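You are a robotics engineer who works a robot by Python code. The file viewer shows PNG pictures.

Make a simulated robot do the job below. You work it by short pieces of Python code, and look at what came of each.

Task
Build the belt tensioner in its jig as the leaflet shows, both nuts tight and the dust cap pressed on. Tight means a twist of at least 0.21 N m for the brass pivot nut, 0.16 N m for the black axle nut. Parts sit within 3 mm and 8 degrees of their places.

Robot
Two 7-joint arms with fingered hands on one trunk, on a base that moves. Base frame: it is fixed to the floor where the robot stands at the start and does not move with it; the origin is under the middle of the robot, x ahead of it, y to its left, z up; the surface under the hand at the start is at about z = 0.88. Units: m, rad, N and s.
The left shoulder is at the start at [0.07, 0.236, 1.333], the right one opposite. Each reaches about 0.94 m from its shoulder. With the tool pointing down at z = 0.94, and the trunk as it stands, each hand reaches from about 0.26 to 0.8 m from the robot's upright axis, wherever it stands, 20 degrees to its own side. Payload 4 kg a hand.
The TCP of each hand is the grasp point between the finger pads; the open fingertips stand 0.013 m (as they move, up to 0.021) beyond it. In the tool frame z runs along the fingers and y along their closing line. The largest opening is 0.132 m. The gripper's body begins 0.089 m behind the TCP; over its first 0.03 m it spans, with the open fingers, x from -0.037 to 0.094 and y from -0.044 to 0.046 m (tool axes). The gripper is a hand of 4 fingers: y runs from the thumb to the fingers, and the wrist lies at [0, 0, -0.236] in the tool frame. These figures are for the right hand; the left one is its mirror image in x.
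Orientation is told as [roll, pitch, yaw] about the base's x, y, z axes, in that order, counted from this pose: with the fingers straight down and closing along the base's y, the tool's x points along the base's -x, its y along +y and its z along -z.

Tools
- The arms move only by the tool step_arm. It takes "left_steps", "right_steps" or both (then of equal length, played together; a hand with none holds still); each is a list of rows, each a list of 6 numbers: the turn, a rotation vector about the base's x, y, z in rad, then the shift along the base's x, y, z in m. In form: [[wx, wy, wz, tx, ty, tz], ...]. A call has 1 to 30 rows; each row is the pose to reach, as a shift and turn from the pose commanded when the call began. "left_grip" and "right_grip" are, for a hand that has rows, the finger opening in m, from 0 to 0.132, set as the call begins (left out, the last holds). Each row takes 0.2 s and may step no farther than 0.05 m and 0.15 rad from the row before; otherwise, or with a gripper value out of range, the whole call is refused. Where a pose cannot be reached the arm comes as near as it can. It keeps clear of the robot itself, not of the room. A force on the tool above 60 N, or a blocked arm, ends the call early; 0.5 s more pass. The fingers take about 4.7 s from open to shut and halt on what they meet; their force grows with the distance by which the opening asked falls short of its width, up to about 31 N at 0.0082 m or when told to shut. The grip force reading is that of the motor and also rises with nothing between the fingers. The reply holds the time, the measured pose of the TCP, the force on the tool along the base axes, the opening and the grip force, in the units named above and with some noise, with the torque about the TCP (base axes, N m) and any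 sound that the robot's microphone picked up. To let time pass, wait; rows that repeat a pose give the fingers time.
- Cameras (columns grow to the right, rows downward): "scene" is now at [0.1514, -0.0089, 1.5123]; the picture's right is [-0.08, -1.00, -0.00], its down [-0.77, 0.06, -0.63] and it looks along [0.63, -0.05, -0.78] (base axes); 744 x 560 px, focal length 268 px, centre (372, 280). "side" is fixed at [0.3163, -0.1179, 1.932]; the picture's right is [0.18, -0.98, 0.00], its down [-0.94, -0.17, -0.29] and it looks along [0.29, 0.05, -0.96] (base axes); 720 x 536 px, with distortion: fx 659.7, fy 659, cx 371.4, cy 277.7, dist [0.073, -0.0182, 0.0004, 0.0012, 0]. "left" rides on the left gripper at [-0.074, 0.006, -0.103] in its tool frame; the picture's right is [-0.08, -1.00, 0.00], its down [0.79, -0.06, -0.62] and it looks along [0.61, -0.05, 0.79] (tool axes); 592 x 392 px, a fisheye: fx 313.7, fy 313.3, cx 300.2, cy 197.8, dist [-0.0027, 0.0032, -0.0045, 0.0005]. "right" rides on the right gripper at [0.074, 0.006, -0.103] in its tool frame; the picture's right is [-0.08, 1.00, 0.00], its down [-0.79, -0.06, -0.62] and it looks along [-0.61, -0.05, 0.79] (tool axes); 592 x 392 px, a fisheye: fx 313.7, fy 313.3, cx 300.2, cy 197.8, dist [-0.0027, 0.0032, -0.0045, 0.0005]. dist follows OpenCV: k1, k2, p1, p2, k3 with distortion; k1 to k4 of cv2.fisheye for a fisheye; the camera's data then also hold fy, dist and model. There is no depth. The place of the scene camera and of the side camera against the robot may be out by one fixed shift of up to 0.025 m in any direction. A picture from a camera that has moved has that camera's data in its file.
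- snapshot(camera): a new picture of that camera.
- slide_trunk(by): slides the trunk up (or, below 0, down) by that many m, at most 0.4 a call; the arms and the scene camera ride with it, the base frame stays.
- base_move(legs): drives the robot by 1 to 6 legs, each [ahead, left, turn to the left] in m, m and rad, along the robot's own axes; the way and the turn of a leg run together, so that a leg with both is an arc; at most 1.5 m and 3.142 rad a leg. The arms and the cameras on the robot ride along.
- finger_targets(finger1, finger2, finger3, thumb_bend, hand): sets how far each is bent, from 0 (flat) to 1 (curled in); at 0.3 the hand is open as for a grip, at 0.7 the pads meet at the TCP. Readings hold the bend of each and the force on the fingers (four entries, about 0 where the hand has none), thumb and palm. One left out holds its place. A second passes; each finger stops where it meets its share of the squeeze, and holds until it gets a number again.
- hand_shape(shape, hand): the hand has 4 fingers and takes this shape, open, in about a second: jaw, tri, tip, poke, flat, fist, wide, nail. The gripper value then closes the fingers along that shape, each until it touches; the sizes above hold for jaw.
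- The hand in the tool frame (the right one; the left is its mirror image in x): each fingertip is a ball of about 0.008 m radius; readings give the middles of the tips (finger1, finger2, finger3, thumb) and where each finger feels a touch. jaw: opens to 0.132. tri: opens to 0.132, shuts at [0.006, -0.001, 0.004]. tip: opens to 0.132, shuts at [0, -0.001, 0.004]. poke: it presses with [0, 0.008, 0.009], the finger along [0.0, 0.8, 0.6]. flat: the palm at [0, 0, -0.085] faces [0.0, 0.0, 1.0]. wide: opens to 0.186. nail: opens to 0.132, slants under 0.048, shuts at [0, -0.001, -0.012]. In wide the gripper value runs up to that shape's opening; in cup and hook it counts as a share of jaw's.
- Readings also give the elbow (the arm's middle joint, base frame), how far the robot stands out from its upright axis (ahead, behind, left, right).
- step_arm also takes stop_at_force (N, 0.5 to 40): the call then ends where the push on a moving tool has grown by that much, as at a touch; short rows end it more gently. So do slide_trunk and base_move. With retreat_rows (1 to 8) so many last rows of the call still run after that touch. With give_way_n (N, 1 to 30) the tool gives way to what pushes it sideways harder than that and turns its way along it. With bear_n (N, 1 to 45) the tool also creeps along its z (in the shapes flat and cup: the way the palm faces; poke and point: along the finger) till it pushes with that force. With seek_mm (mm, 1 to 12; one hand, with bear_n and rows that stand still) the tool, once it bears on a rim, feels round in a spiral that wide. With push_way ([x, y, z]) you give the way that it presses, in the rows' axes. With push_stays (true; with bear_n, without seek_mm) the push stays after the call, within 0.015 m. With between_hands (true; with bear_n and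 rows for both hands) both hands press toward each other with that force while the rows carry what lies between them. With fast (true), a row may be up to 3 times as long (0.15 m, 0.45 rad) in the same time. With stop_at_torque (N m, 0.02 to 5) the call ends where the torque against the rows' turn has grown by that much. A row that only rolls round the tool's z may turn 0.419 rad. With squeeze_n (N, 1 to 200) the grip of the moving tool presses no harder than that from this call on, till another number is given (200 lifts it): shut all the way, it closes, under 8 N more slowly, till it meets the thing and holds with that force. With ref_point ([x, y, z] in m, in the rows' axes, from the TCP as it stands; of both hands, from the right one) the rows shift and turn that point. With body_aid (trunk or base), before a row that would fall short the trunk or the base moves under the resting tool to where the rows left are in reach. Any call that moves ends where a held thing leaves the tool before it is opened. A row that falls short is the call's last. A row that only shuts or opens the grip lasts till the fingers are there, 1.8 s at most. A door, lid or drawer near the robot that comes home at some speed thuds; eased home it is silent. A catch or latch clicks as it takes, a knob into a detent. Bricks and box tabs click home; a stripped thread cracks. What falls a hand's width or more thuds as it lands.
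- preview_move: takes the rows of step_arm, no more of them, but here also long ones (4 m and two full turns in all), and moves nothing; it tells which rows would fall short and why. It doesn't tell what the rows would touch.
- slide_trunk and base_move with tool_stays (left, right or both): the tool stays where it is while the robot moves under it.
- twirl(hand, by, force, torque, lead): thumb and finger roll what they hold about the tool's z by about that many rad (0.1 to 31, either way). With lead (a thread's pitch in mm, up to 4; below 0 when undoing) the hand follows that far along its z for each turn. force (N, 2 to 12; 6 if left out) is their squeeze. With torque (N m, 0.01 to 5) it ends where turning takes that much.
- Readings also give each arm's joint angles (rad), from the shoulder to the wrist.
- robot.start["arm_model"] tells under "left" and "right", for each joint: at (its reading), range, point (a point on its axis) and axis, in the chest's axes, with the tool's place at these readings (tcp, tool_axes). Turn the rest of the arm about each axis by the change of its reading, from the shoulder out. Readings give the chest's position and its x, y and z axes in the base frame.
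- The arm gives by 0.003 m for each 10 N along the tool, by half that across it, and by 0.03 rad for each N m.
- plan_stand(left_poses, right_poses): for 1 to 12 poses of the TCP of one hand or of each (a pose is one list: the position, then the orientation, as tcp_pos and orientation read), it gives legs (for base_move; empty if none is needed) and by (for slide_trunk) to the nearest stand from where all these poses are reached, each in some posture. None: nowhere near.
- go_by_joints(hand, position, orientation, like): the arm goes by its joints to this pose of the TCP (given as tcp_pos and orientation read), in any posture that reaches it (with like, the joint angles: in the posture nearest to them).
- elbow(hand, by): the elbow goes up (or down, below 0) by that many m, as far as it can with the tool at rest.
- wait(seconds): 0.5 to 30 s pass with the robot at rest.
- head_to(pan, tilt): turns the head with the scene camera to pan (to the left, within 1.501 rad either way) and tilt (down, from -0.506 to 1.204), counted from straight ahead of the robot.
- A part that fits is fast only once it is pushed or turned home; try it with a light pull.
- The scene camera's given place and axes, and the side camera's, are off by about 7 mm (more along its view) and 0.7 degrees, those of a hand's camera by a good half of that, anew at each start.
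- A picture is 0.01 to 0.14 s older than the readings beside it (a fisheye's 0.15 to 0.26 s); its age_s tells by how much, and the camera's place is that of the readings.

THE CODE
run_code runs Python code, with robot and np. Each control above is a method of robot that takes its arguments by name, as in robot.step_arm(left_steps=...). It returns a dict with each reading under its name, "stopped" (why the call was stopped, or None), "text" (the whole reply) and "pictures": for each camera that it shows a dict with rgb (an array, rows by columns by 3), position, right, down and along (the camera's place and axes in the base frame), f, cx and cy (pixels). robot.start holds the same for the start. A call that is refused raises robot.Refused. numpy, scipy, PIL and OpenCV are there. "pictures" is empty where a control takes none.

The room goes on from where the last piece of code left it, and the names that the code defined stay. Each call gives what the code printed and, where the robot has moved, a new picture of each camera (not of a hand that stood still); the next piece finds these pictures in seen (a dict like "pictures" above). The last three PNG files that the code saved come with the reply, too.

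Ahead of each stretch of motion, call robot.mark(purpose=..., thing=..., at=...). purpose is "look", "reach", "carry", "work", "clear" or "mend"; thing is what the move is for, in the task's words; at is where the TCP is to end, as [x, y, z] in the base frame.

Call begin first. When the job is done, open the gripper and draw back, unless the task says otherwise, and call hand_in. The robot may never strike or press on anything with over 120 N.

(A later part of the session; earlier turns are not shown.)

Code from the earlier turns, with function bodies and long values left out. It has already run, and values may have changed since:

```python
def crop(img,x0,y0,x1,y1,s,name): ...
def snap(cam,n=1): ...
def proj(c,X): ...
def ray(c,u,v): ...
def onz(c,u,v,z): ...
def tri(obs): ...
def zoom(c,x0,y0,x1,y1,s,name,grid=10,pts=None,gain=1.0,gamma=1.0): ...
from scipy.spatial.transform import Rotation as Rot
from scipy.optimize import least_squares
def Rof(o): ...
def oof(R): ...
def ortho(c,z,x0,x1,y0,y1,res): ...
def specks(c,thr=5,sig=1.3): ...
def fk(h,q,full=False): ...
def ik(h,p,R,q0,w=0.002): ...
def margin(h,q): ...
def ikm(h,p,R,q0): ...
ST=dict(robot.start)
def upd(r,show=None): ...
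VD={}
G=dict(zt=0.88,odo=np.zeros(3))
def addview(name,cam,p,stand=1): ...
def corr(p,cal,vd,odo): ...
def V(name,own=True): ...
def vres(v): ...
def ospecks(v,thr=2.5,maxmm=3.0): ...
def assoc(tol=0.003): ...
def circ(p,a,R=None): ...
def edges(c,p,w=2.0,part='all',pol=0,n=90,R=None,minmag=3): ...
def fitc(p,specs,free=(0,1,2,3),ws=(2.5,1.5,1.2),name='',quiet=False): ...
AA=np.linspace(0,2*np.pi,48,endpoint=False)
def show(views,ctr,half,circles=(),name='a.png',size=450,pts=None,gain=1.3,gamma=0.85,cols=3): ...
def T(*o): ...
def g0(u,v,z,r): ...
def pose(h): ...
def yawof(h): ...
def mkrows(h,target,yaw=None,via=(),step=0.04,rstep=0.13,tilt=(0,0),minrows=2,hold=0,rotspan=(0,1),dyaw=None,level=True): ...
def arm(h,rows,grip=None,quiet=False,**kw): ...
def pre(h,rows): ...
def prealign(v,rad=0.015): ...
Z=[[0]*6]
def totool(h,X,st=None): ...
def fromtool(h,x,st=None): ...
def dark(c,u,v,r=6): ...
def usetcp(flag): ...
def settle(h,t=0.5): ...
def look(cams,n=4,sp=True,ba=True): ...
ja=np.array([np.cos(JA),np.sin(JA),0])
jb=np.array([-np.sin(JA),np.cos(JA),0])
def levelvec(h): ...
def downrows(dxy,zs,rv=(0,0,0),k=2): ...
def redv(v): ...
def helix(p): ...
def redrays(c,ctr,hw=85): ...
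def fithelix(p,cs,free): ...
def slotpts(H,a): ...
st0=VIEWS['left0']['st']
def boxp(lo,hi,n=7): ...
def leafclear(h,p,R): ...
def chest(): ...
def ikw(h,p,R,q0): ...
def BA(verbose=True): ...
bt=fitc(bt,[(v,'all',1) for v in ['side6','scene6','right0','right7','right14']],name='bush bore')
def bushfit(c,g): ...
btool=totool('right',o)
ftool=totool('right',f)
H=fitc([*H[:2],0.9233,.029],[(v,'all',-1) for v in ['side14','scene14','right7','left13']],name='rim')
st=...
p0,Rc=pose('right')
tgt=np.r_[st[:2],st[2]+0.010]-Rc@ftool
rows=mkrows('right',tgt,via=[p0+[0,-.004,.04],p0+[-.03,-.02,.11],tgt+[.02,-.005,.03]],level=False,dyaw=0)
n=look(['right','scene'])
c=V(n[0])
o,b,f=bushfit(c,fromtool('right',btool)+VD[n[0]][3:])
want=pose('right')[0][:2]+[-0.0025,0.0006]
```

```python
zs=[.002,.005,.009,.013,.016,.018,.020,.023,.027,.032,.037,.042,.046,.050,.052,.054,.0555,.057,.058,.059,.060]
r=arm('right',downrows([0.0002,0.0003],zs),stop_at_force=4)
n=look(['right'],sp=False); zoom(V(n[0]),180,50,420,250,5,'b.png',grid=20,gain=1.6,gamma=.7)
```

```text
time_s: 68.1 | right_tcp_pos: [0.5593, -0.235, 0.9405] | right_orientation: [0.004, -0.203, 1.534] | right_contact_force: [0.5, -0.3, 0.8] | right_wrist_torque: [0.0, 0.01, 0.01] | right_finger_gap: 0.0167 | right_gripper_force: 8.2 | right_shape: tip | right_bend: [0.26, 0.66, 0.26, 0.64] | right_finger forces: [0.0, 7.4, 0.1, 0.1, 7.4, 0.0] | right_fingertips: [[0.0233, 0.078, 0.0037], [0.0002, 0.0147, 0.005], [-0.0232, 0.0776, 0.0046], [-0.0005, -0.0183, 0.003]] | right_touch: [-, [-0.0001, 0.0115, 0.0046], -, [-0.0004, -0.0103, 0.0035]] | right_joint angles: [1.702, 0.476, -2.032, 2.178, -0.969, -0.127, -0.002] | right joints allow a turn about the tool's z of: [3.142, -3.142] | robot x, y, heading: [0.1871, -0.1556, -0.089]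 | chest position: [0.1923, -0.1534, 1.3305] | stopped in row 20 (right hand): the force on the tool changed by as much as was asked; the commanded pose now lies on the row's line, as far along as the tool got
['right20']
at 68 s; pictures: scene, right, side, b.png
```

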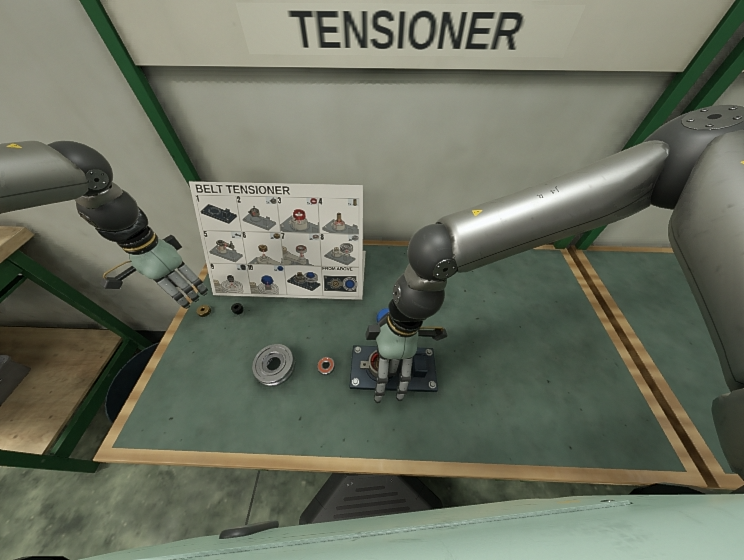

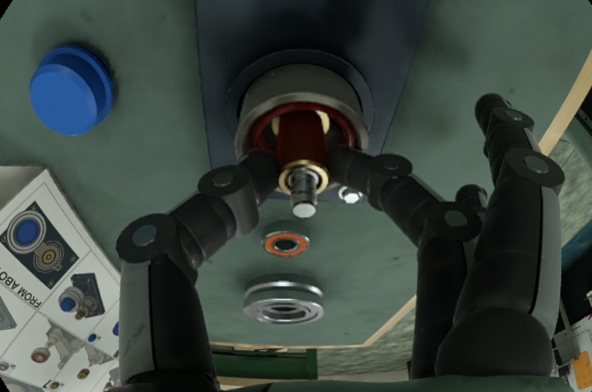

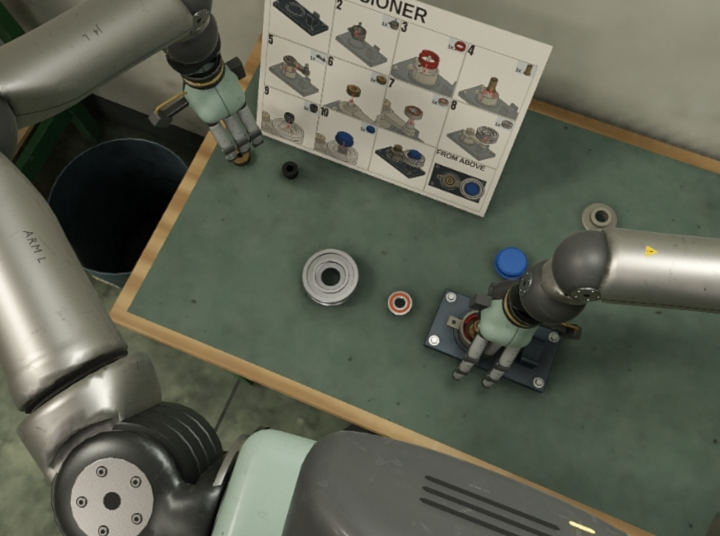

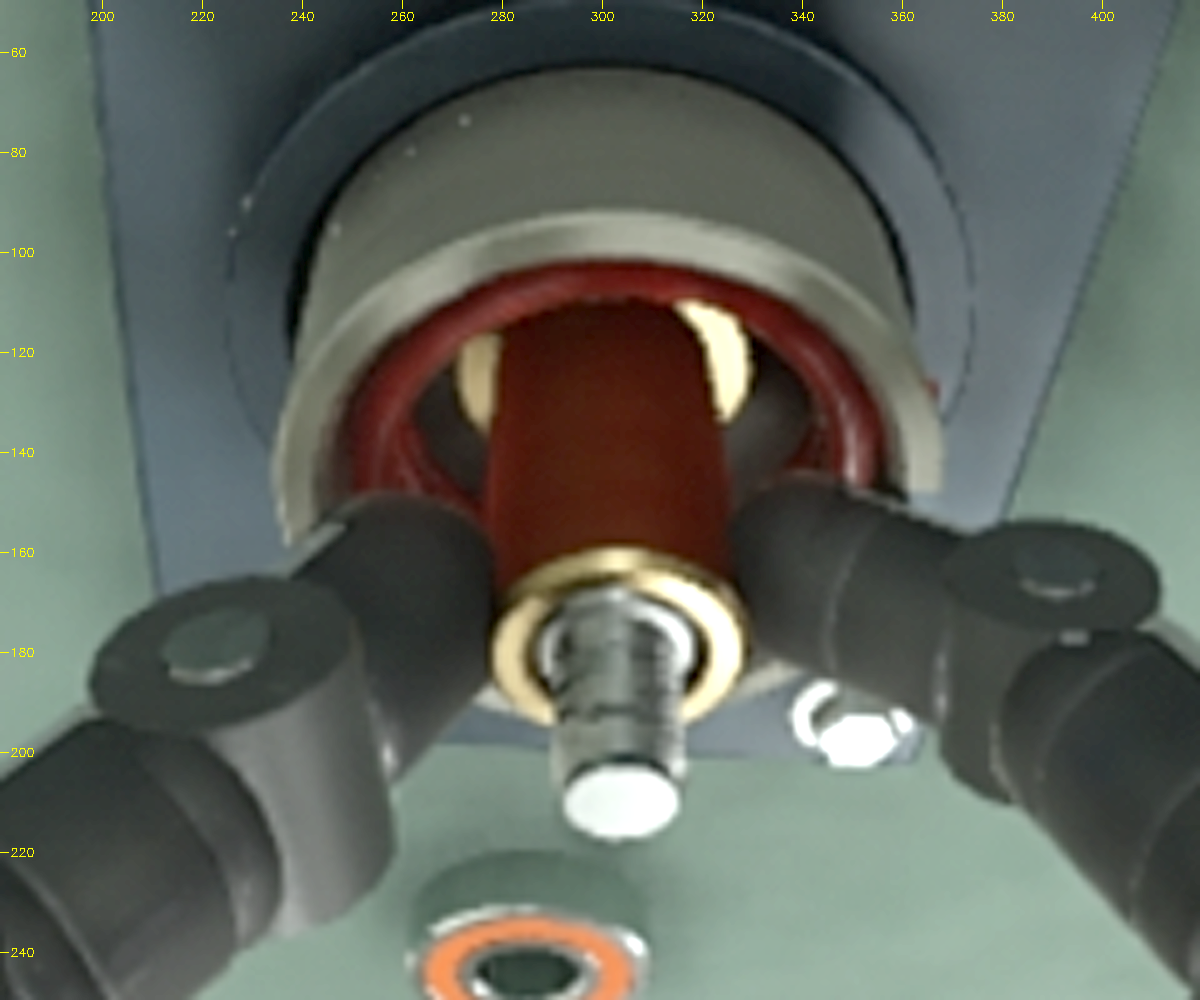

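```python
zt=G['zt']
hub=fitc([0.789,-0.408,0.8965,.0105],[(v,'all',1) for v in ['side1','scene1','right0','right1','right7']],name='hub bore')
ax=T(('side1',606.5,259.3),('left1',561.3,66),('right1',360,145))
vs_=['side1','scene1','left1','right0','right7','left4']
boss=fitc([*ax[:2],0.891,.0165],[(v,'all',-1) for v in ['side1','scene1','right7','right0']],name='boss')
disc=fitc([*hub[:2],0.884,.029],[(v,'far',-1) for v in ['side1','scene1','right7','right0']],free=(2,3),name='disc')
d=ax-hub[:3]; AA_=np.arctan2(d[1],d[0]); print(np.degrees(AA_),np.hypot(*d[:2]))
show(vs_,[.745,-.412,.89],0.08,[hub,boss,disc,[*ax,.0042]],'a.png')
zoom(V('left4'),520,165,592,270,9,'b.png',gain=1.5)
c=V('left10')
for nm,o in dict(walltop_in=(('left10',159,105.5),('left4',320.2,271.5)),floor_near=(('left10',165.2,104.5),('left4',326,268.3))).items():
    X=T(*o); print(nm,(X-H[:3])@-ja,(X-H[:3])@jb,X[2])
zoom(V('left4'),300,215,420,310,9,'c.png',gain=1.5)
```

```text
hub bore [ 0.7901 -0.4074  0.8965  0.0105] n [90, 90, 90, 90, 90] med 0.11 inl 1.0
tri [ 0.7044 -0.4124  0.9278] [0.0004 0.0002 0.0002]
boss [ 0.7051 -0.413   0.8922  0.0159] n [68, 82, 74, 63] med 0.15 inl 0.89
disc [ 0.7901 -0.4074  0.8861  0.028 ] n [45, 43, 45, 44] med 0.13 inl 0.92
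-176.64889792087556 0.085848012577172
tri [ 0.5275 -0.3003  0.9265] [0.0022 0.0022]
walltop_in 0.07267043952905766 0.018427409427764368 0.9265248935401514
tri [ 0.5299 -0.3004  0.9234] [0.0002 0.0002]
floor_near 0.0722963343962179 0.01608481824160754 0.9233639237065043
at 68 s; pictures: a.png, b.png, c.png
```

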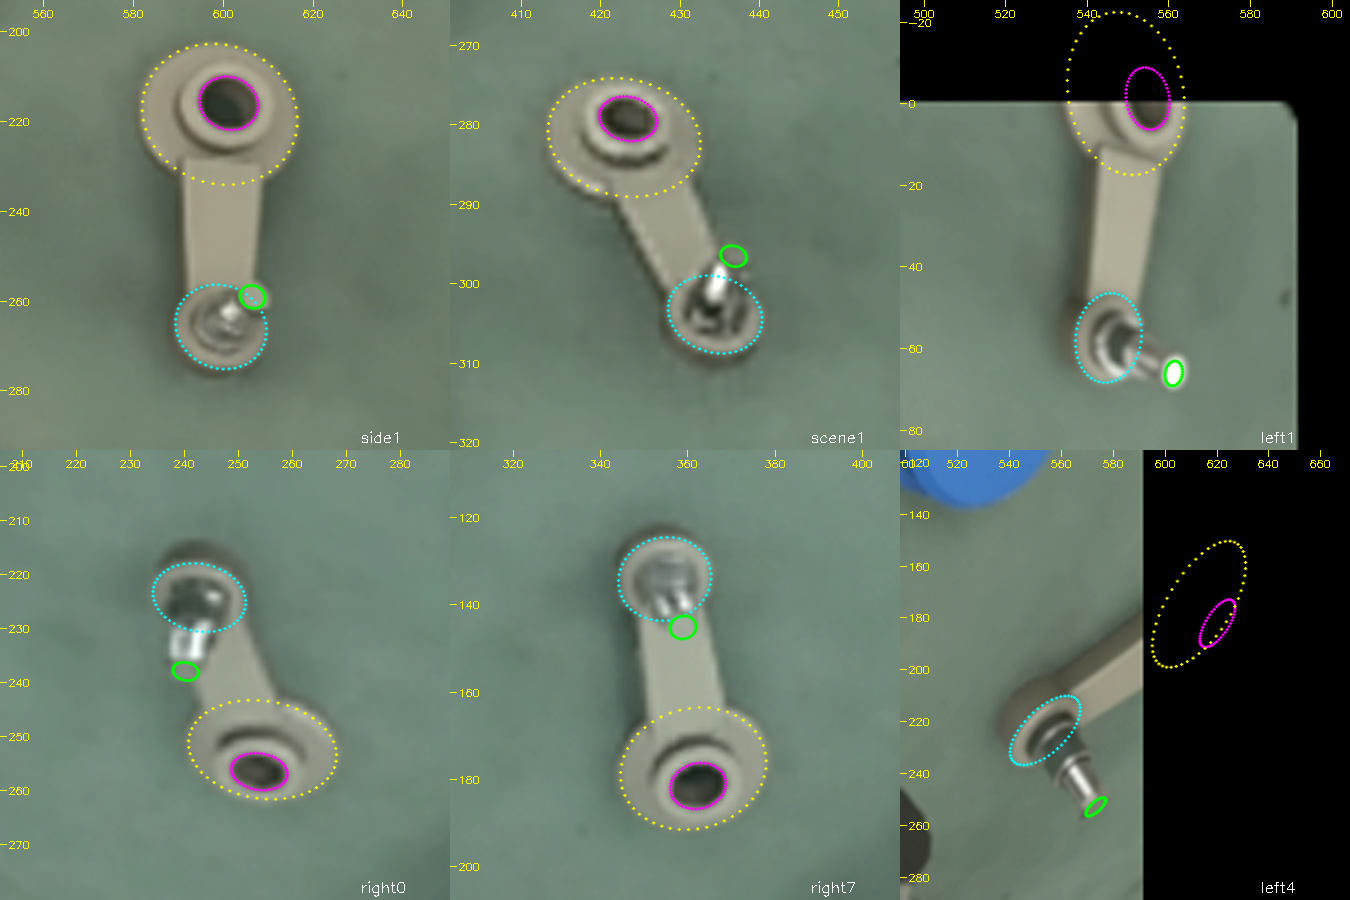

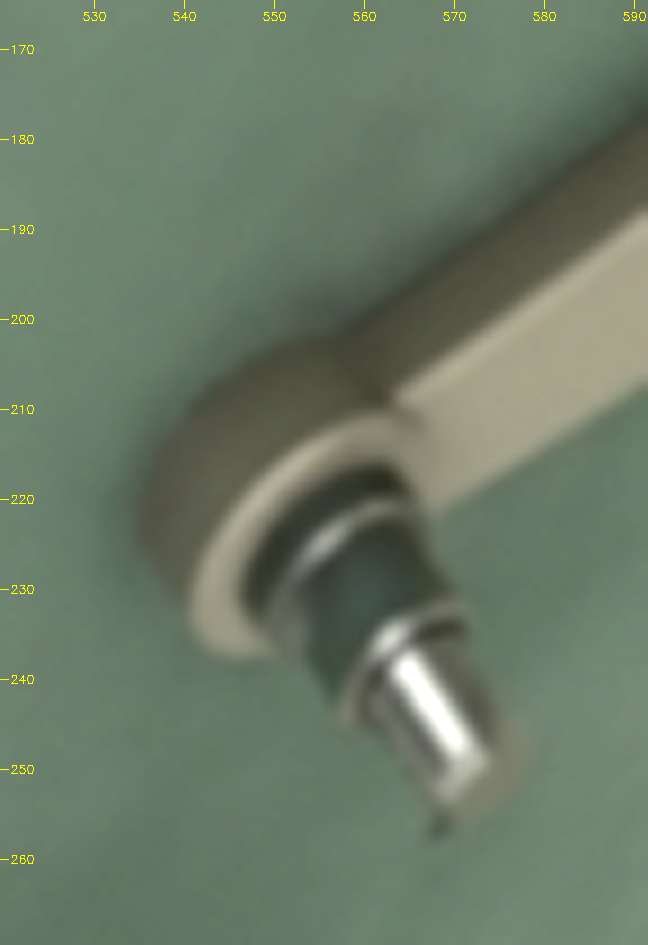

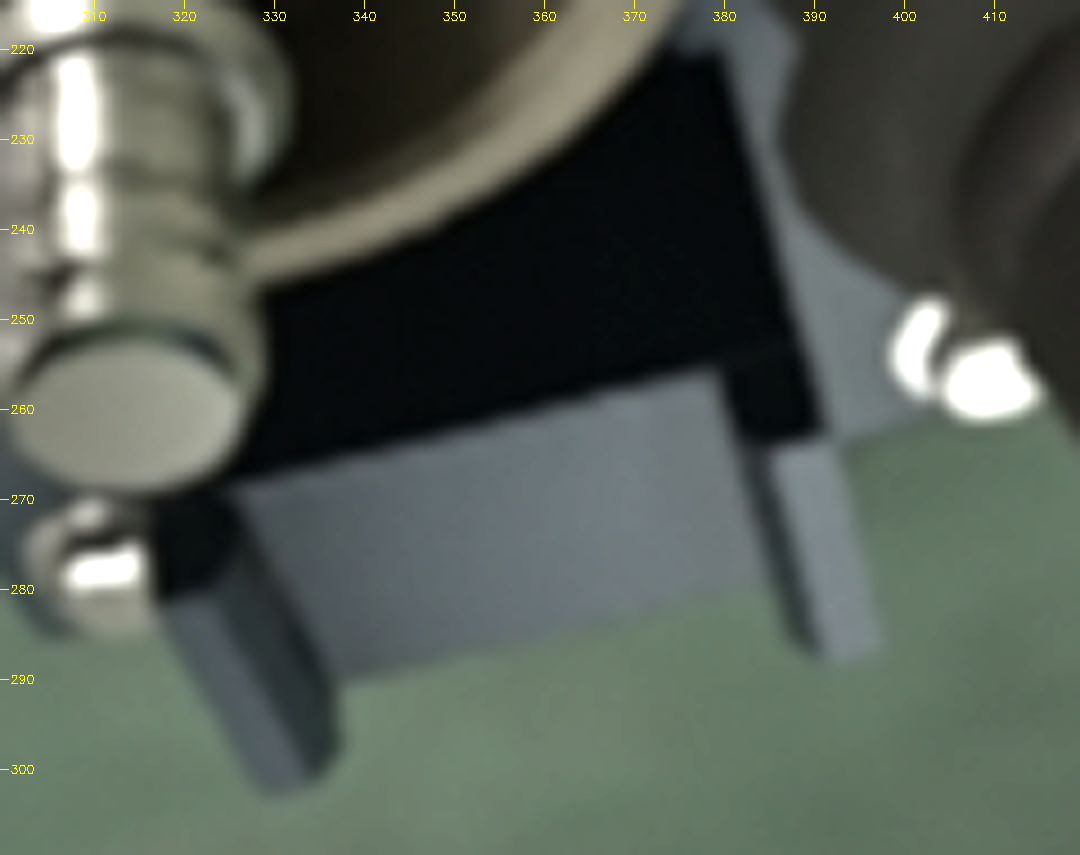

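```python
p0=pose('right')[0]
robot.mark(purpose='clear',thing='the brass bush',at=[float(p0[0]),float(p0[1]),0.985])
r=arm('right',Z,grip=0.044,quiet=True); print(ST['right_finger_gap'],ST['stopped'])
d=boss[:2]-hub[:2]; ad=d/np.linalg.norm(d); ywA=np.arctan2(-ad[1],-ad[0]); print(np.degrees(ywA))
def thumbtilt(yw,a): return a*np.array([np.cos(yw),np.sin(yw)])
GA=hub[:2]+ad*0.046
tgt=np.r_[GA+[0,0.001],0.922]
rows=mkrows('right',tgt,ywA,via=[[p0[0],p0[1],0.975],[p0[0]+.005,p0[1]-.005,1.02],[tgt[0]-.005,tgt[1]+.005,1.01],[tgt[0],tgt[1],0.97]],tilt=thumbtilt(ywA,0.05),rotspan=(0.1,0.85))
Rc=pose('right')[1]; print(min(leafclear('right',p0+r_[3:],Rot.from_rotvec(r_[:3]).as_matrix()@Rc) for r_ in rows)); pre('right',rows)
robot.mark(purpose='reach',thing='the tensioner arm',at=[float(GA[0]),float(GA[1]),0.893])
r=arm('right',rows); settle('right'); print(tgt)
n=look(['right','side','scene'])
c=V(n[0]); hub2=fitc(hub,[(c,'all',1)],free=(0,1,3),name='bore here'); ax2=fitc([*boss[:2],0.9278,.0042],[(c,'far',0)],free=(0,1,3),ws=(4,2),name='axle top'); boss2=fitc(boss,[(c,[(60,300)],-1)],free=(0,1,3),name='boss')
show([c],[*GA,.895],0.08,[hub2,boss2,ax2,disc],'a.png',size=1000)
show(n[1:],H,0.05,[],'b.png')
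```

```text
0.0443 None
3.7892999133566154
0.10362981788600928
18 rows: every row is in reach
right fingertips at the last pose, as now bent (base frame): [[0.714, -0.313, 0.936], [0.742, -0.379, 0.917], [0.76, -0.31, 0.936], [0.746, -0.441, 0.917]]
time_s: 74.0 | right_tcp_pos: [0.7414, -0.4097, 0.9208] | right_orientation: [0.048, -0.001, 0.073] | right_contact_force: [-0.5, -0.1, -0.1] | right_wrist_torque: [0.01, -0.02, 0.04] | right_finger_gap: 0.0441 | right_gripper_force: 0.1 | right_shape: tip | right_bend: [0.04, 0.57, 0.04, 0.56] | right_finger forces: [0.0, 0.1, 0.1, 0.0, 0.0, 0.0] | right_fingertips: [[0.0228, 0.0988, -0.009], [0.0006, 0.0301, 0.0061], [-0.0233, 0.0989, -0.0088], [0.0, -0.0322, 0.0032]] | right_joint angles: [1.653, 0.571, -2.018, 1.501, -1.136, 0.126, 0.777] | right joints allow a turn about the tool's z of: [2.269, -4.014] | robot x, y, heading: [0.1872, -0.1556, -0.089] | chest position: [0.1935, -0.154, 1.3312]
settle [0.7414, -0.4097, 0.9208] [0.7415, -0.4096, 0.9211] [0.048, -0.001, 0.073] [0.05, -0.001, 0.073] F [0.5, 0.36, -0.1] [-1.0, -0.5, 0.6]
[ 0.7442 -0.4094  0.922 ]
chi2 538 dof 1317 zt 0.88 L [-1.5  1.7 -1.1 -2.1 -0.3 -3.8] R [-3.2 -3.2  2.2 -1.8  4.7  3.1]
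right21 8 rms 0.13 vd [-0.7 -0.1  0.4  0.7 -0.8  0.5]
side21 41 rms 0.08 vd [0. 0. 0. 0. 0. 0.]
scene21 53 rms 0.11 vd [-0.1  0.2  0.1 -0.1  0.1 -0.1]
bore here [ 0.7902 -0.407   0.8965  0.0108] n [90] med 0.14 inl 1.0
axle top [ 0.7044 -0.4127  0.9278  0.005 ] n [45] med 0.12 inl 1.0
boss [ 0.705  -0.4127  0.8922  0.0162] n [59] med 0.16 inl 0.98
at 74 s; pictures: scene, right, side, a.png, b.png
```

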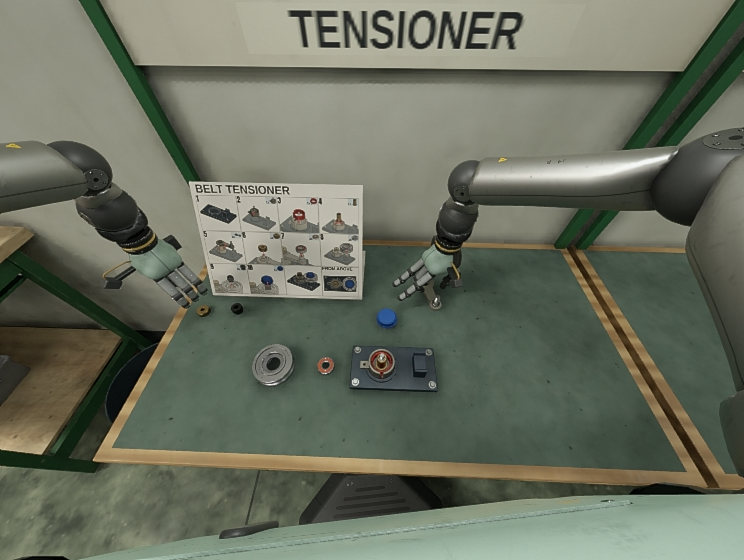

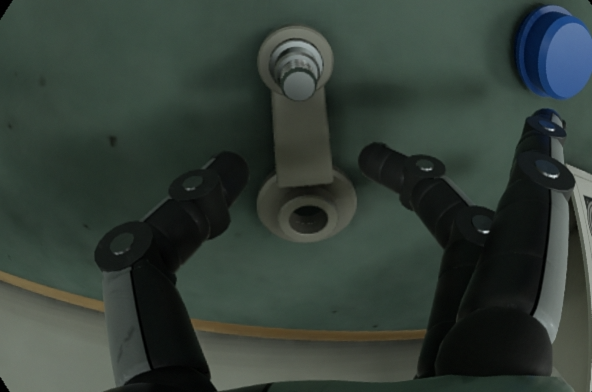

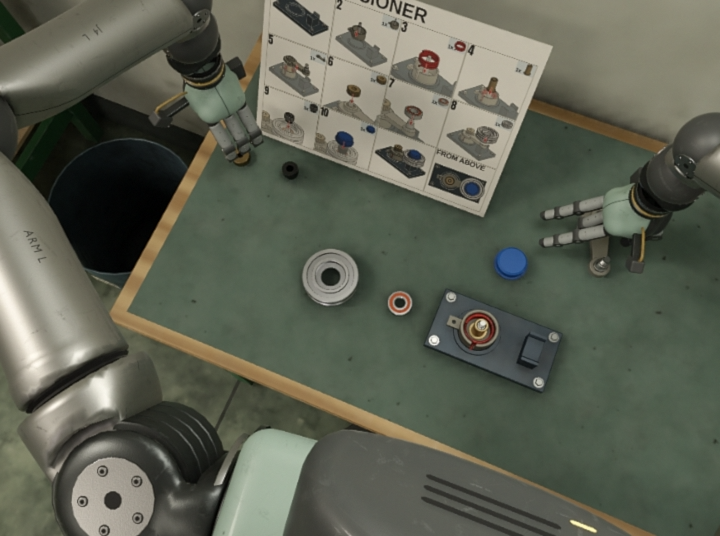

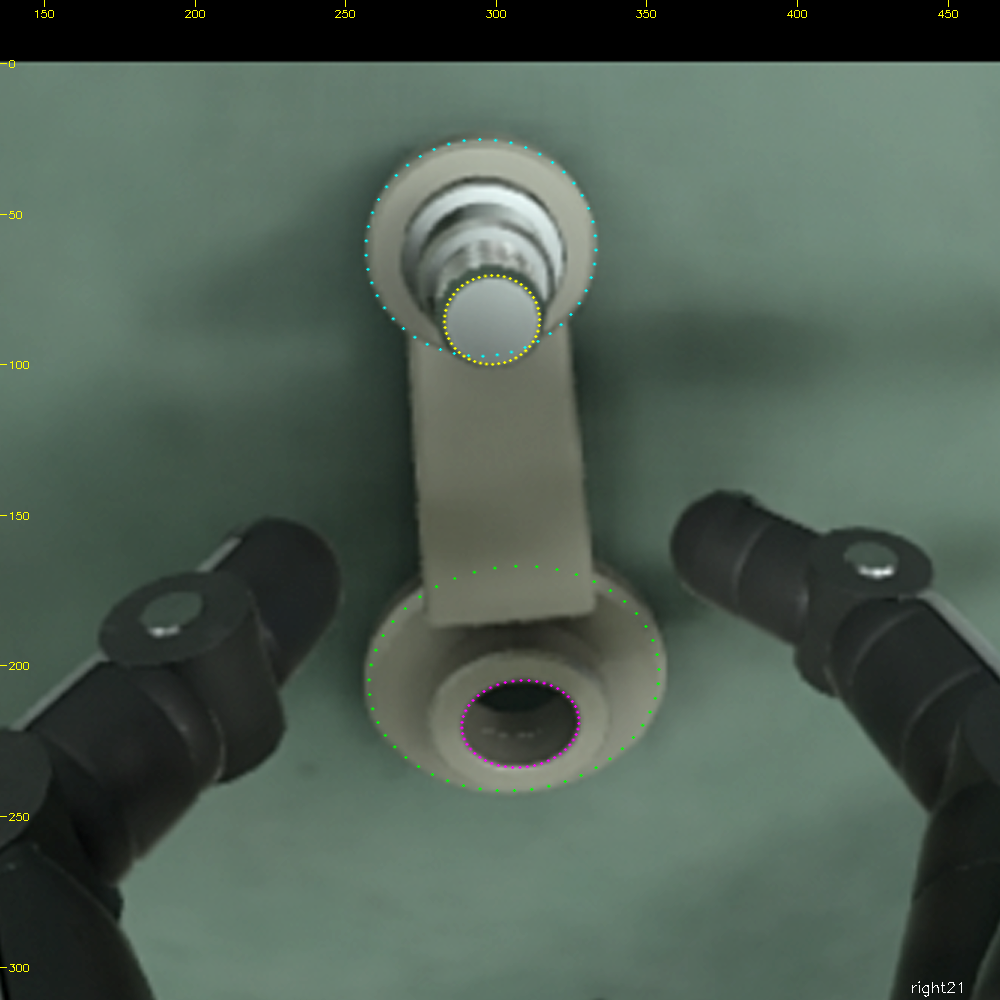

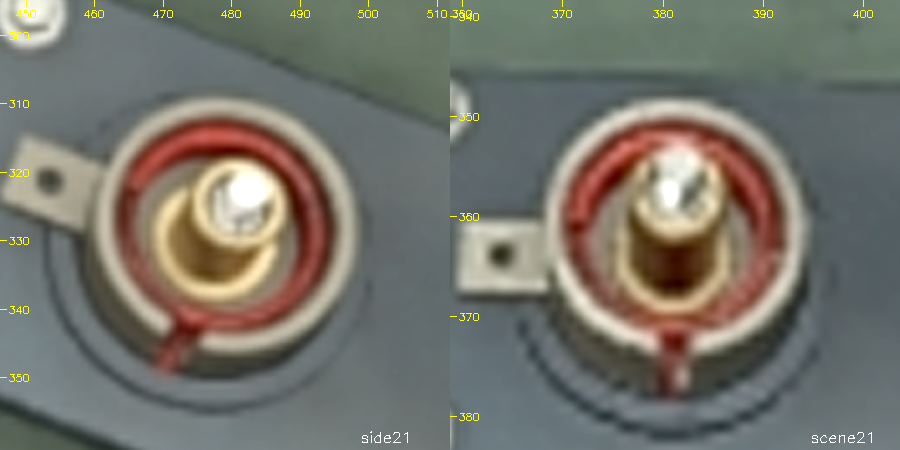

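```python
r=arm('right',downrows([0.0014,0.0014],[.004,.009,.014,.019,.022,.024,.0255,.027,.028,.029,.030,.031]),stop_at_force=3)
print(totool('right',[*GA,0.888]))
```

```text
time_s: 77.1 | right_tcp_pos: [0.7455, -0.4094, 0.8963] | right_orientation: [0.048, -0.001, 0.073] | right_contact_force: [-0.2, -0.7, 0.4] | right_wrist_torque: [0.02, 0.01, 0.03] | right_finger_gap: 0.0441 | right_gripper_force: 0.2 | right_shape: tip | right_bend: [0.04, 0.57, 0.04, 0.56] | right_finger forces: [0.0, 0.1, 0.1, 0.1, 0.0, 0.0] | right_fingertips: [[0.0228, 0.0988, -0.009], [0.0006, 0.0301, 0.0061], [-0.0233, 0.0989, -0.0088], [0.0, -0.0322, 0.0032]] | right_joint angles: [1.611, 0.543, -2.044, 1.454, -1.087, 0.115, 0.764] | right joints allow a turn about the tool's z of: [2.443, -4.014] | robot x, y, heading: [0.1872, -0.1556, -0.089] | chest position: [0.1939, -0.1531, 1.3314] | stopped in row 11 (right hand): the force on the tool changed by as much as was asked; the commanded pose now lies on the row's line, as far along as the tool got
[ 0.0014 -0.0013  0.0082]
at 77 s; pictures: scene, right, side
```

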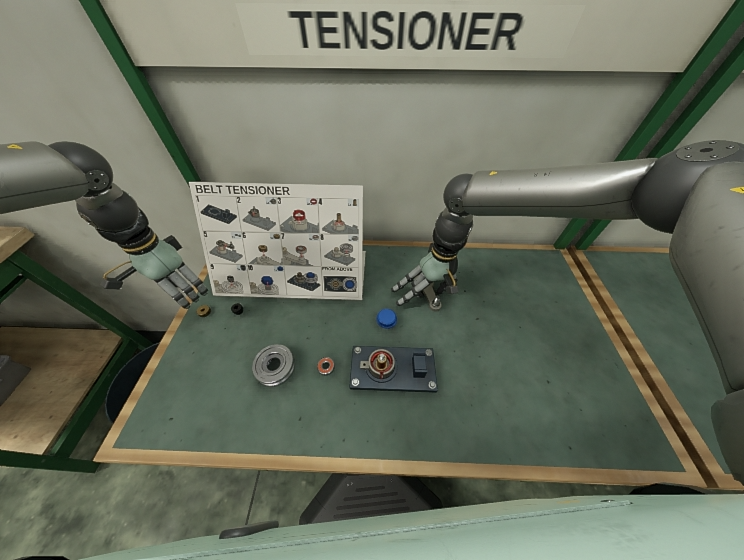

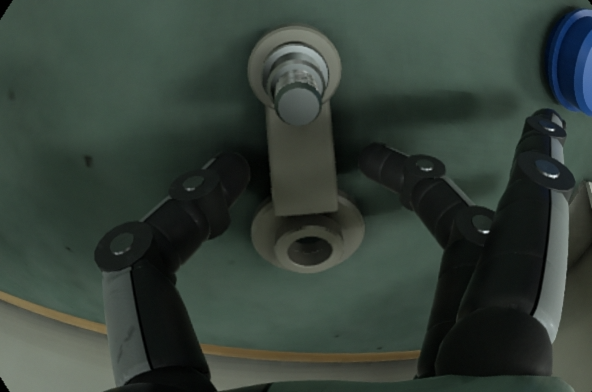

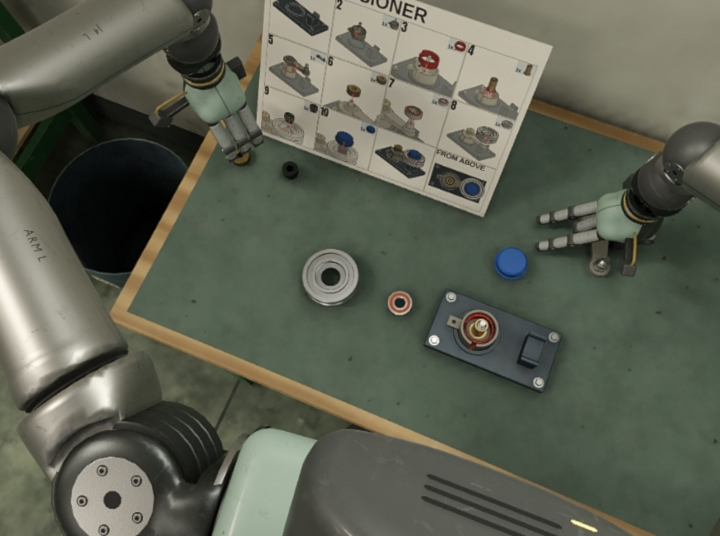

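```python
n=look(['right','scene'])
c=V(n[0]); tips=fromtool('right',ST['right_fingertips'])+VD[n[0]][3:]; print(tips)
zoom(c,195,120,410,240,6,'a.png',grid=20,gain=1.9,gamma=.7,pts=proj(c,tips))
print(T(('right21',332.5,181),('side1',591.3,228.7),('left1',543.8,11.2)))
# beam thickness from the side view in left4
c4=V('left4'); B=onz(c4,591,177,zt); print(B,[(z,proj(c4,B+[*(ad*0.006),z])[0].round(1)) for z in (.008,.009,.010,.011,.012)])
zoom(V('right14'),285,315,365,385,12,'b.png',gain=1.6,gamma=.8,pts=proj(V('right14'),fromtool('left',ST['left_fingertips'])))
zoom(V('scene0'),305,240,350,285,20,'c.png',gain=1.6,gamma=.8,pts=proj(V('scene0'),fromtool('left',st0['left_fingertips'],st0)))
```

```text
chi2 576 dof 1439 zt 0.88 L [-1.5  1.8 -1.1 -2.1 -0.3 -3.8] R [-3.1 -3.4  2.1 -1.8  4.6  3.1]
right22 5 rms 0.11 vd [-0.6  0.8 -0.  -0.3  0.2 -0.6]
scene22 56 rms 0.13 vd [ 0.  -0.   0.2 -0.1 -0.1 -0.1]
[[ 0.7153 -0.3129  0.9094]
 [ 0.7424 -0.379   0.8911]
 [ 0.7612 -0.3094  0.9093]
 [ 0.7475 -0.4412  0.891 ]]
tri [ 0.7674 -0.3943  0.8918] [0.0004 0.0006 0.0003]
[ 0.7674 -0.3943  0.8918]
[ 0.7604 -0.3967  0.88  ] [(0.008, array([591.6, 185.4])), (0.009, array([592.2, 186.1])), (0.01, array([592.9, 186.8])), (0.011, array([593.5, 187.5])), (0.012, array([594.1, 188.1]))]
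at 77 s; pictures: a.png, b.png, c.png
```

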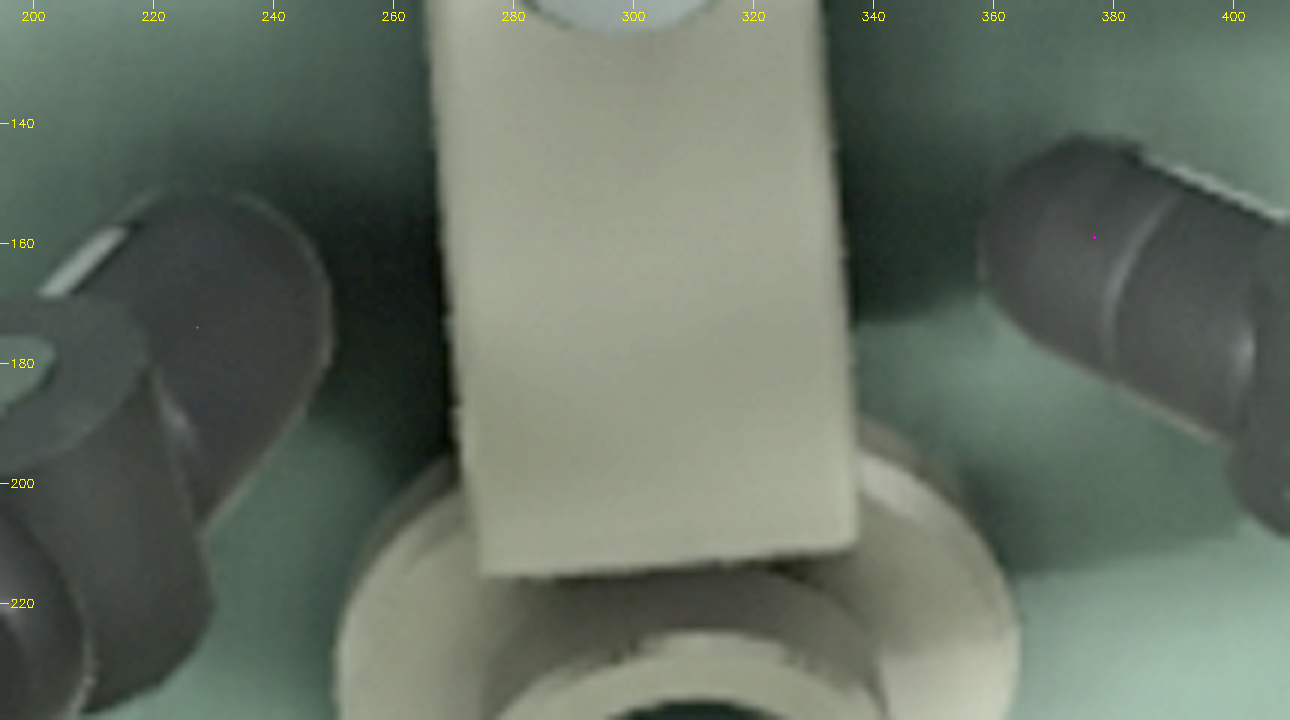

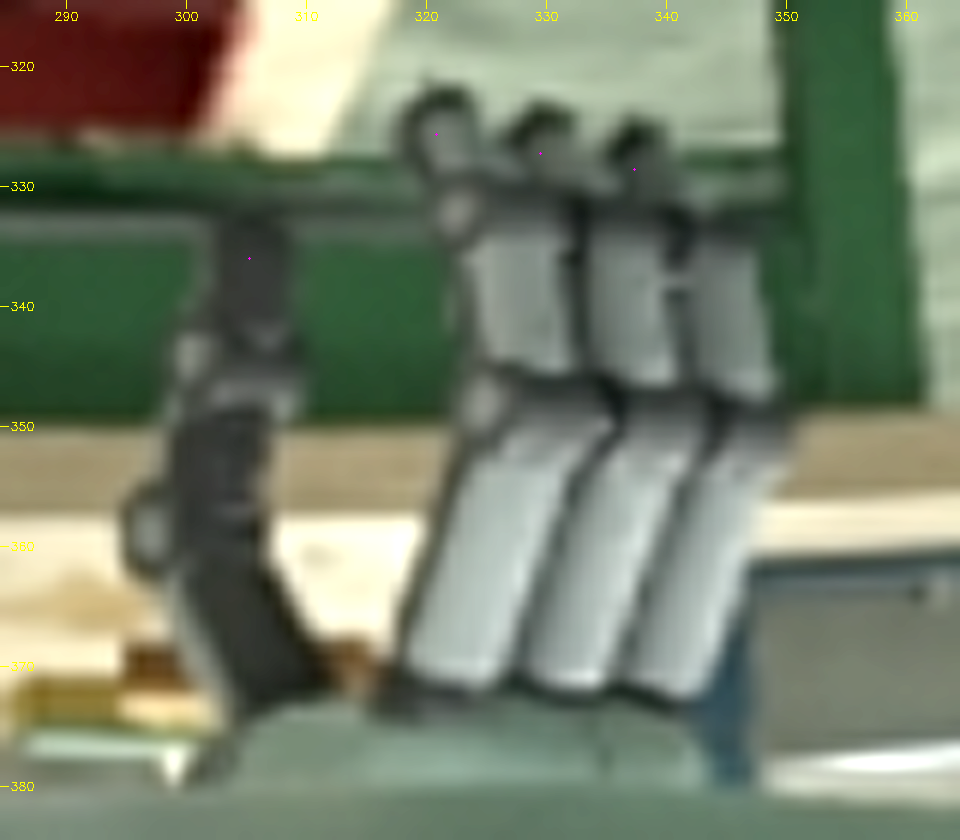

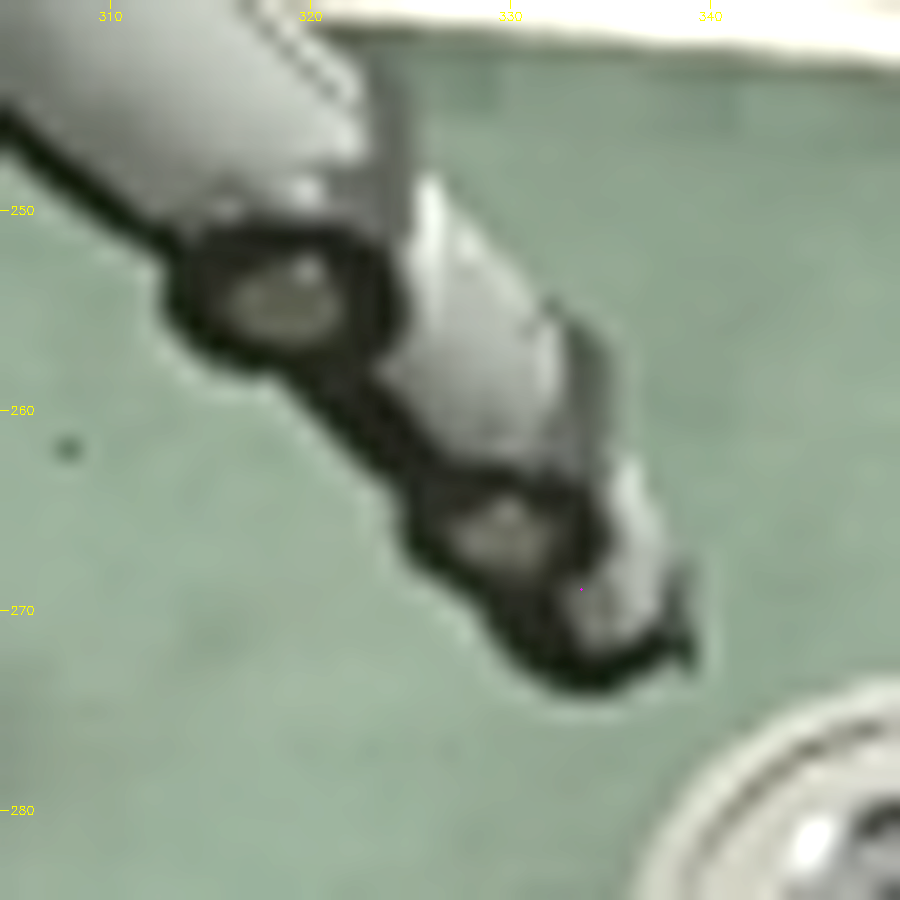

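```python
r=arm('right',[[0,0,0,-0.0005,0,-0.0015]]*8,grip=0.0,squeeze_n=16)
n=look(['right'])
c=V(n[0]); tips=fromtool('right',ST['right_fingertips'])+VD[n[0]][3:]; print(tips)
def armfit(c,hg,bg):
    h_=fitc([*hg[:3],.0108],[(c,'all',1)],free=(0,1),ws=(4,2,1.5),quiet=True)
    a0=np.degrees(np.arctan2(bg[1]-hg[1],bg[0]-hg[0]))
    b_=fitc([*bg[:3],.0162],[(c,[(a0-110,a0+110)],-1)],free=(0,1),ws=(5,2,1.5),quiet=True)
    a_=fitc([*b_[:2],bg[2]+.0356,.005],[(c,'far',0)],free=(0,1),ws=(4,2),quiet=True)
    d=b_-h_; print('hub',h_,'boss',b_,'axle',a_,'len',np.hypot(*d[:2]).round(4),'dir',np.degrees(np.arctan2(d[1],d[0])).round(2)); return h_,b_,a_
hA,bA,aA=armfit(c,hub,boss)
show([c],[*GA,.895],0.08,[hA,bA,aA],'a.png',size=900)
```

```text
time_s: 79.2 | right_tcp_pos: [0.7455, -0.4094, 0.8943] | right_orientation: [0.044, -0.002, 0.071] | right_contact_force: [-0.6, -1.4, 2.8] | right_mean force: [-0.05, -1.11, 3.22] | right_wrist_torque: [-0.15, 0.01, -0.01] | right_finger_gap: 0.0232 | right_gripper_force: 15.5 | right_shape: tip | right_bend: [0.14, 0.66, 0.12, 0.61] | right_finger forces: [0.0, 13.9, 0.1, 0.0, 18.4, 0.0] | right_fingertips: [[0.0235, 0.0903, -0.0023], [0.0, 0.0148, 0.0045], [-0.0231, 0.0912, -0.0033], [-0.0004, -0.0227, 0.003]] | right_touch: [-, [0.0005, 0.0097, 0.0049], -, [0.0005, -0.0187, 0.0064]] | right_joint angles: [1.609, 0.541, -2.046, 1.452, -1.087, 0.112, 0.764] | right joints allow a turn about the tool's z of: [2.443, -4.014] | robot x, y, heading: [0.1872, -0.1556, -0.089] | chest position: [0.1934, -0.1532, 1.3315]
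chi2 584 dof 1449 zt 0.88 L [-1.5  1.8 -1.1 -2.1 -0.2 -3.8] R [-3.  -3.2  2.  -1.9  4.6  3. ]
right23 5 rms 0.16 vd [ 0.3  0.2  1.1 -0.7 -0.2  0.4]
[[ 0.7149 -0.3214  0.9009]
 [ 0.7437 -0.3947  0.8908]
 [ 0.7614 -0.3173  0.902 ]
 [ 0.7468 -0.4321  0.8907]]
hub [ 0.7908 -0.4098  0.8965  0.0108] boss [ 0.7056 -0.4159  0.8922  0.0162] axle [ 0.7052 -0.4162  0.9278  0.005 ] len 0.0854 dir -175.87
at 79 s; pictures: scene, right, side, a.png
```

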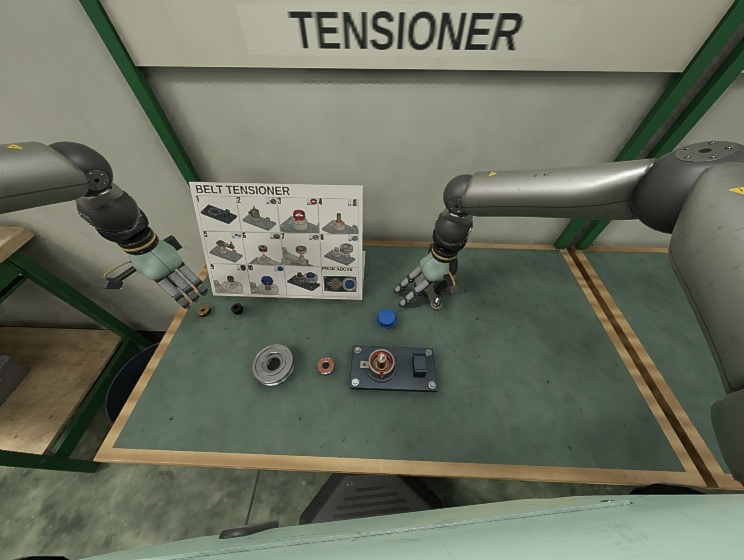

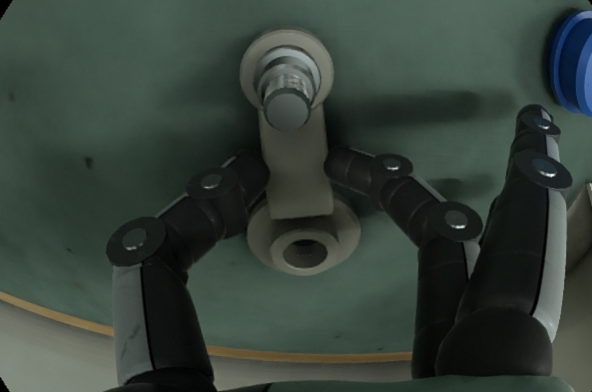

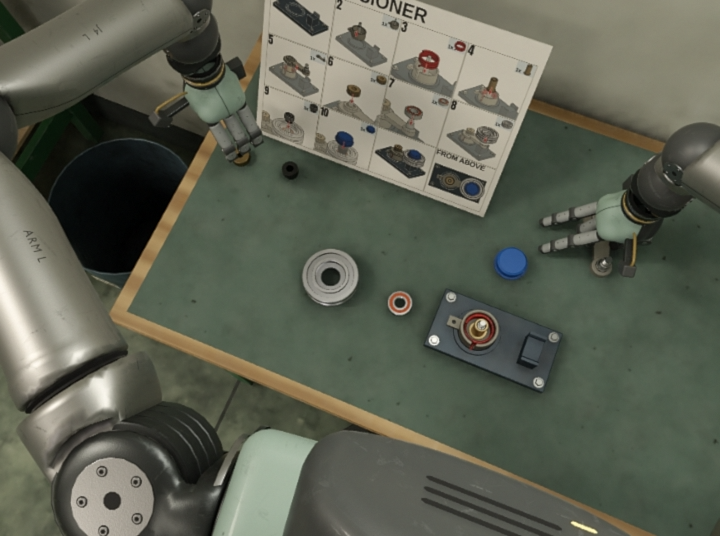

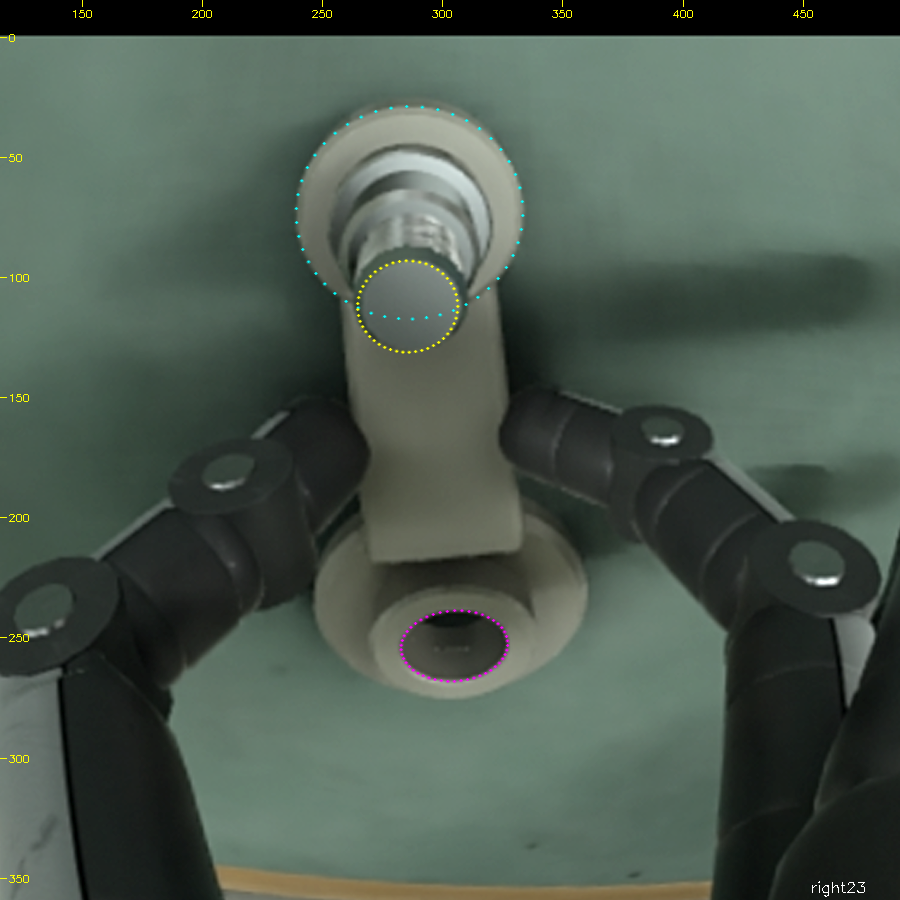

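```python
def fitrigid(c,model,t,R,ws=(4,2,1.5),free=(0,1,2,3,4,5),prior=(.05,.05,.05,.005,.005,.005)):
    x=np.zeros(6); free=list(free); prior=np.array(prior)
    def cur(x): return t+x[3:],Rot.from_rotvec(x[:3]).as_matrix()@R
    for w in ws:
        t_,R_=cur(x); E=[edges(c,[*(t_+R_@m[0][:3]),m[0][3]],w,m[1],m[2],R=R_) for m in model]
        def f(y):
            xx=np.zeros(6);xx[free]=y/1000; t_,R_=cur(xx)
            return np.concatenate([((proj(c,circ([*(t_+R_@m[0][:3]),m[0][3]],e[:,0],R_))-e[:,1:3])*e[:,3:5]).sum(1) for m,e in zip(model,E) if len(e)]+[0.3*xx/prior])
        s=least_squares(f,x[free]*1000,loss='cauchy',f_scale=0.3); x[free]=s.x/1000
    t_,R_=cur(x); print('rigid',t_,'axis',R_[:,2],'yaw',np.degrees(np.arctan2(R_[1,0],R_[0,0])).round(2),'med',np.median(np.abs(s.fun)).round(2),[len(e) for e in E]); return t_,R_
def modelpts(model,t,R): return [circ([*(t+R@m[0][:3]),m[0][3]],AA,R) for m in model]
a0=np.arctan2(bA[1]-hA[1],bA[0]-hA[0]); A0=np.degrees(a0)
dA=fitc([*hA[:2],0.886,.0285],[(c,[(A0+60,A0+300)],-1)],free=(2,3),name='disc')
tA=np.array([*hA[:2],zt]); RA=Rot.from_euler('z',a0).as_matrix()
def loc(p,t,R): return np.r_[(np.array(p[:3])-t)@R,p[3]]
ARM=[(loc(hA,tA,RA),'all',1),(loc(bA,tA,RA),[(-110,110)],-1),(loc(aA,tA,RA),[(95,265)],0),(loc(dA,tA,RA),[(60,300)],-1)]
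tA,RA=fitrigid(c,ARM,tA,RA)
def incam(c,t,R): return (t-c['position'])@c['R'],c['R'].T@R
def outcam(c,t,R): return c['position']+c['R']@t,c['R']@R
armc=incam(c,tA,RA)
robot.mark(purpose='carry',thing='the tensioner arm',at=[0.552,-0.278,0.938])
r=arm('right',[[0,0,0,0,0,z] for z in (.003,.009,.017,.027,.036)])
n=look(['right'],sp=False); c=V(n[0])
t_,R_=outcam(c,*armc); print(t_,R_[:,2]); t2,R2=fitrigid(c,ARM,t_,R_,ws=(6,3,2,1.5))
show([c],t2+R2@[.04,0,.015],0.08,modelpts(ARM,t2,R2),'a.png',size=900)
```

```text
disc [ 0.7908 -0.4098  0.8855  0.0292] n [54] med 0.17 inl 0.87
rigid [ 0.7908 -0.4098  0.88  ] axis [ 0.0007 -0.      1.    ] yaw -175.88 med 0.17 [90, 55, 34, 54]
time_s: 80.8 | right_tcp_pos: [0.7441, -0.4088, 0.9308] | right_orientation: [0.048, -0.001, 0.073] | right_contact_force: [0.5, -1.1, -2.0] | right_wrist_torque: [-0.02, 0.03, 0.01] | right_finger_gap: 0.0229 | right_gripper_force: 15.5 | right_shape: tip | right_bend: [0.23, 0.66, 0.16, 0.61] | right_finger forces: [0.0, 13.9, 0.0, 0.1, 13.9, 0.0] | right_fingertips: [[0.0222, 0.0802, 0.0028], [0.0, 0.0148, 0.0045], [-0.0235, 0.0872, -0.0001], [-0.0004, -0.0227, 0.003]] | right_touch: [-, [0.0, 0.0102, 0.0046], -, [-0.0003, -0.0175, 0.0028]] | right_joint angles: [1.665, 0.567, -2.014, 1.501, -1.145, 0.136, 0.78] | right joints allow a turn about the tool's z of: [2.269, -4.014] | robot x, y, heading: [0.1872, -0.1556, -0.089] | chest position: [0.1939, -0.1532, 1.3315]
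['right24']
[ 0.7901 -0.4088  0.916 ] [ 0.0017 -0.0036  1.    ]
rigid [ 0.7899 -0.4087  0.9151] axis [ 0.0171 -0.0006  0.9999] yaw -175.86 med 0.16 [73, 55, 32, 31]
at 81 s; pictures: scene, right, side, a.png
```

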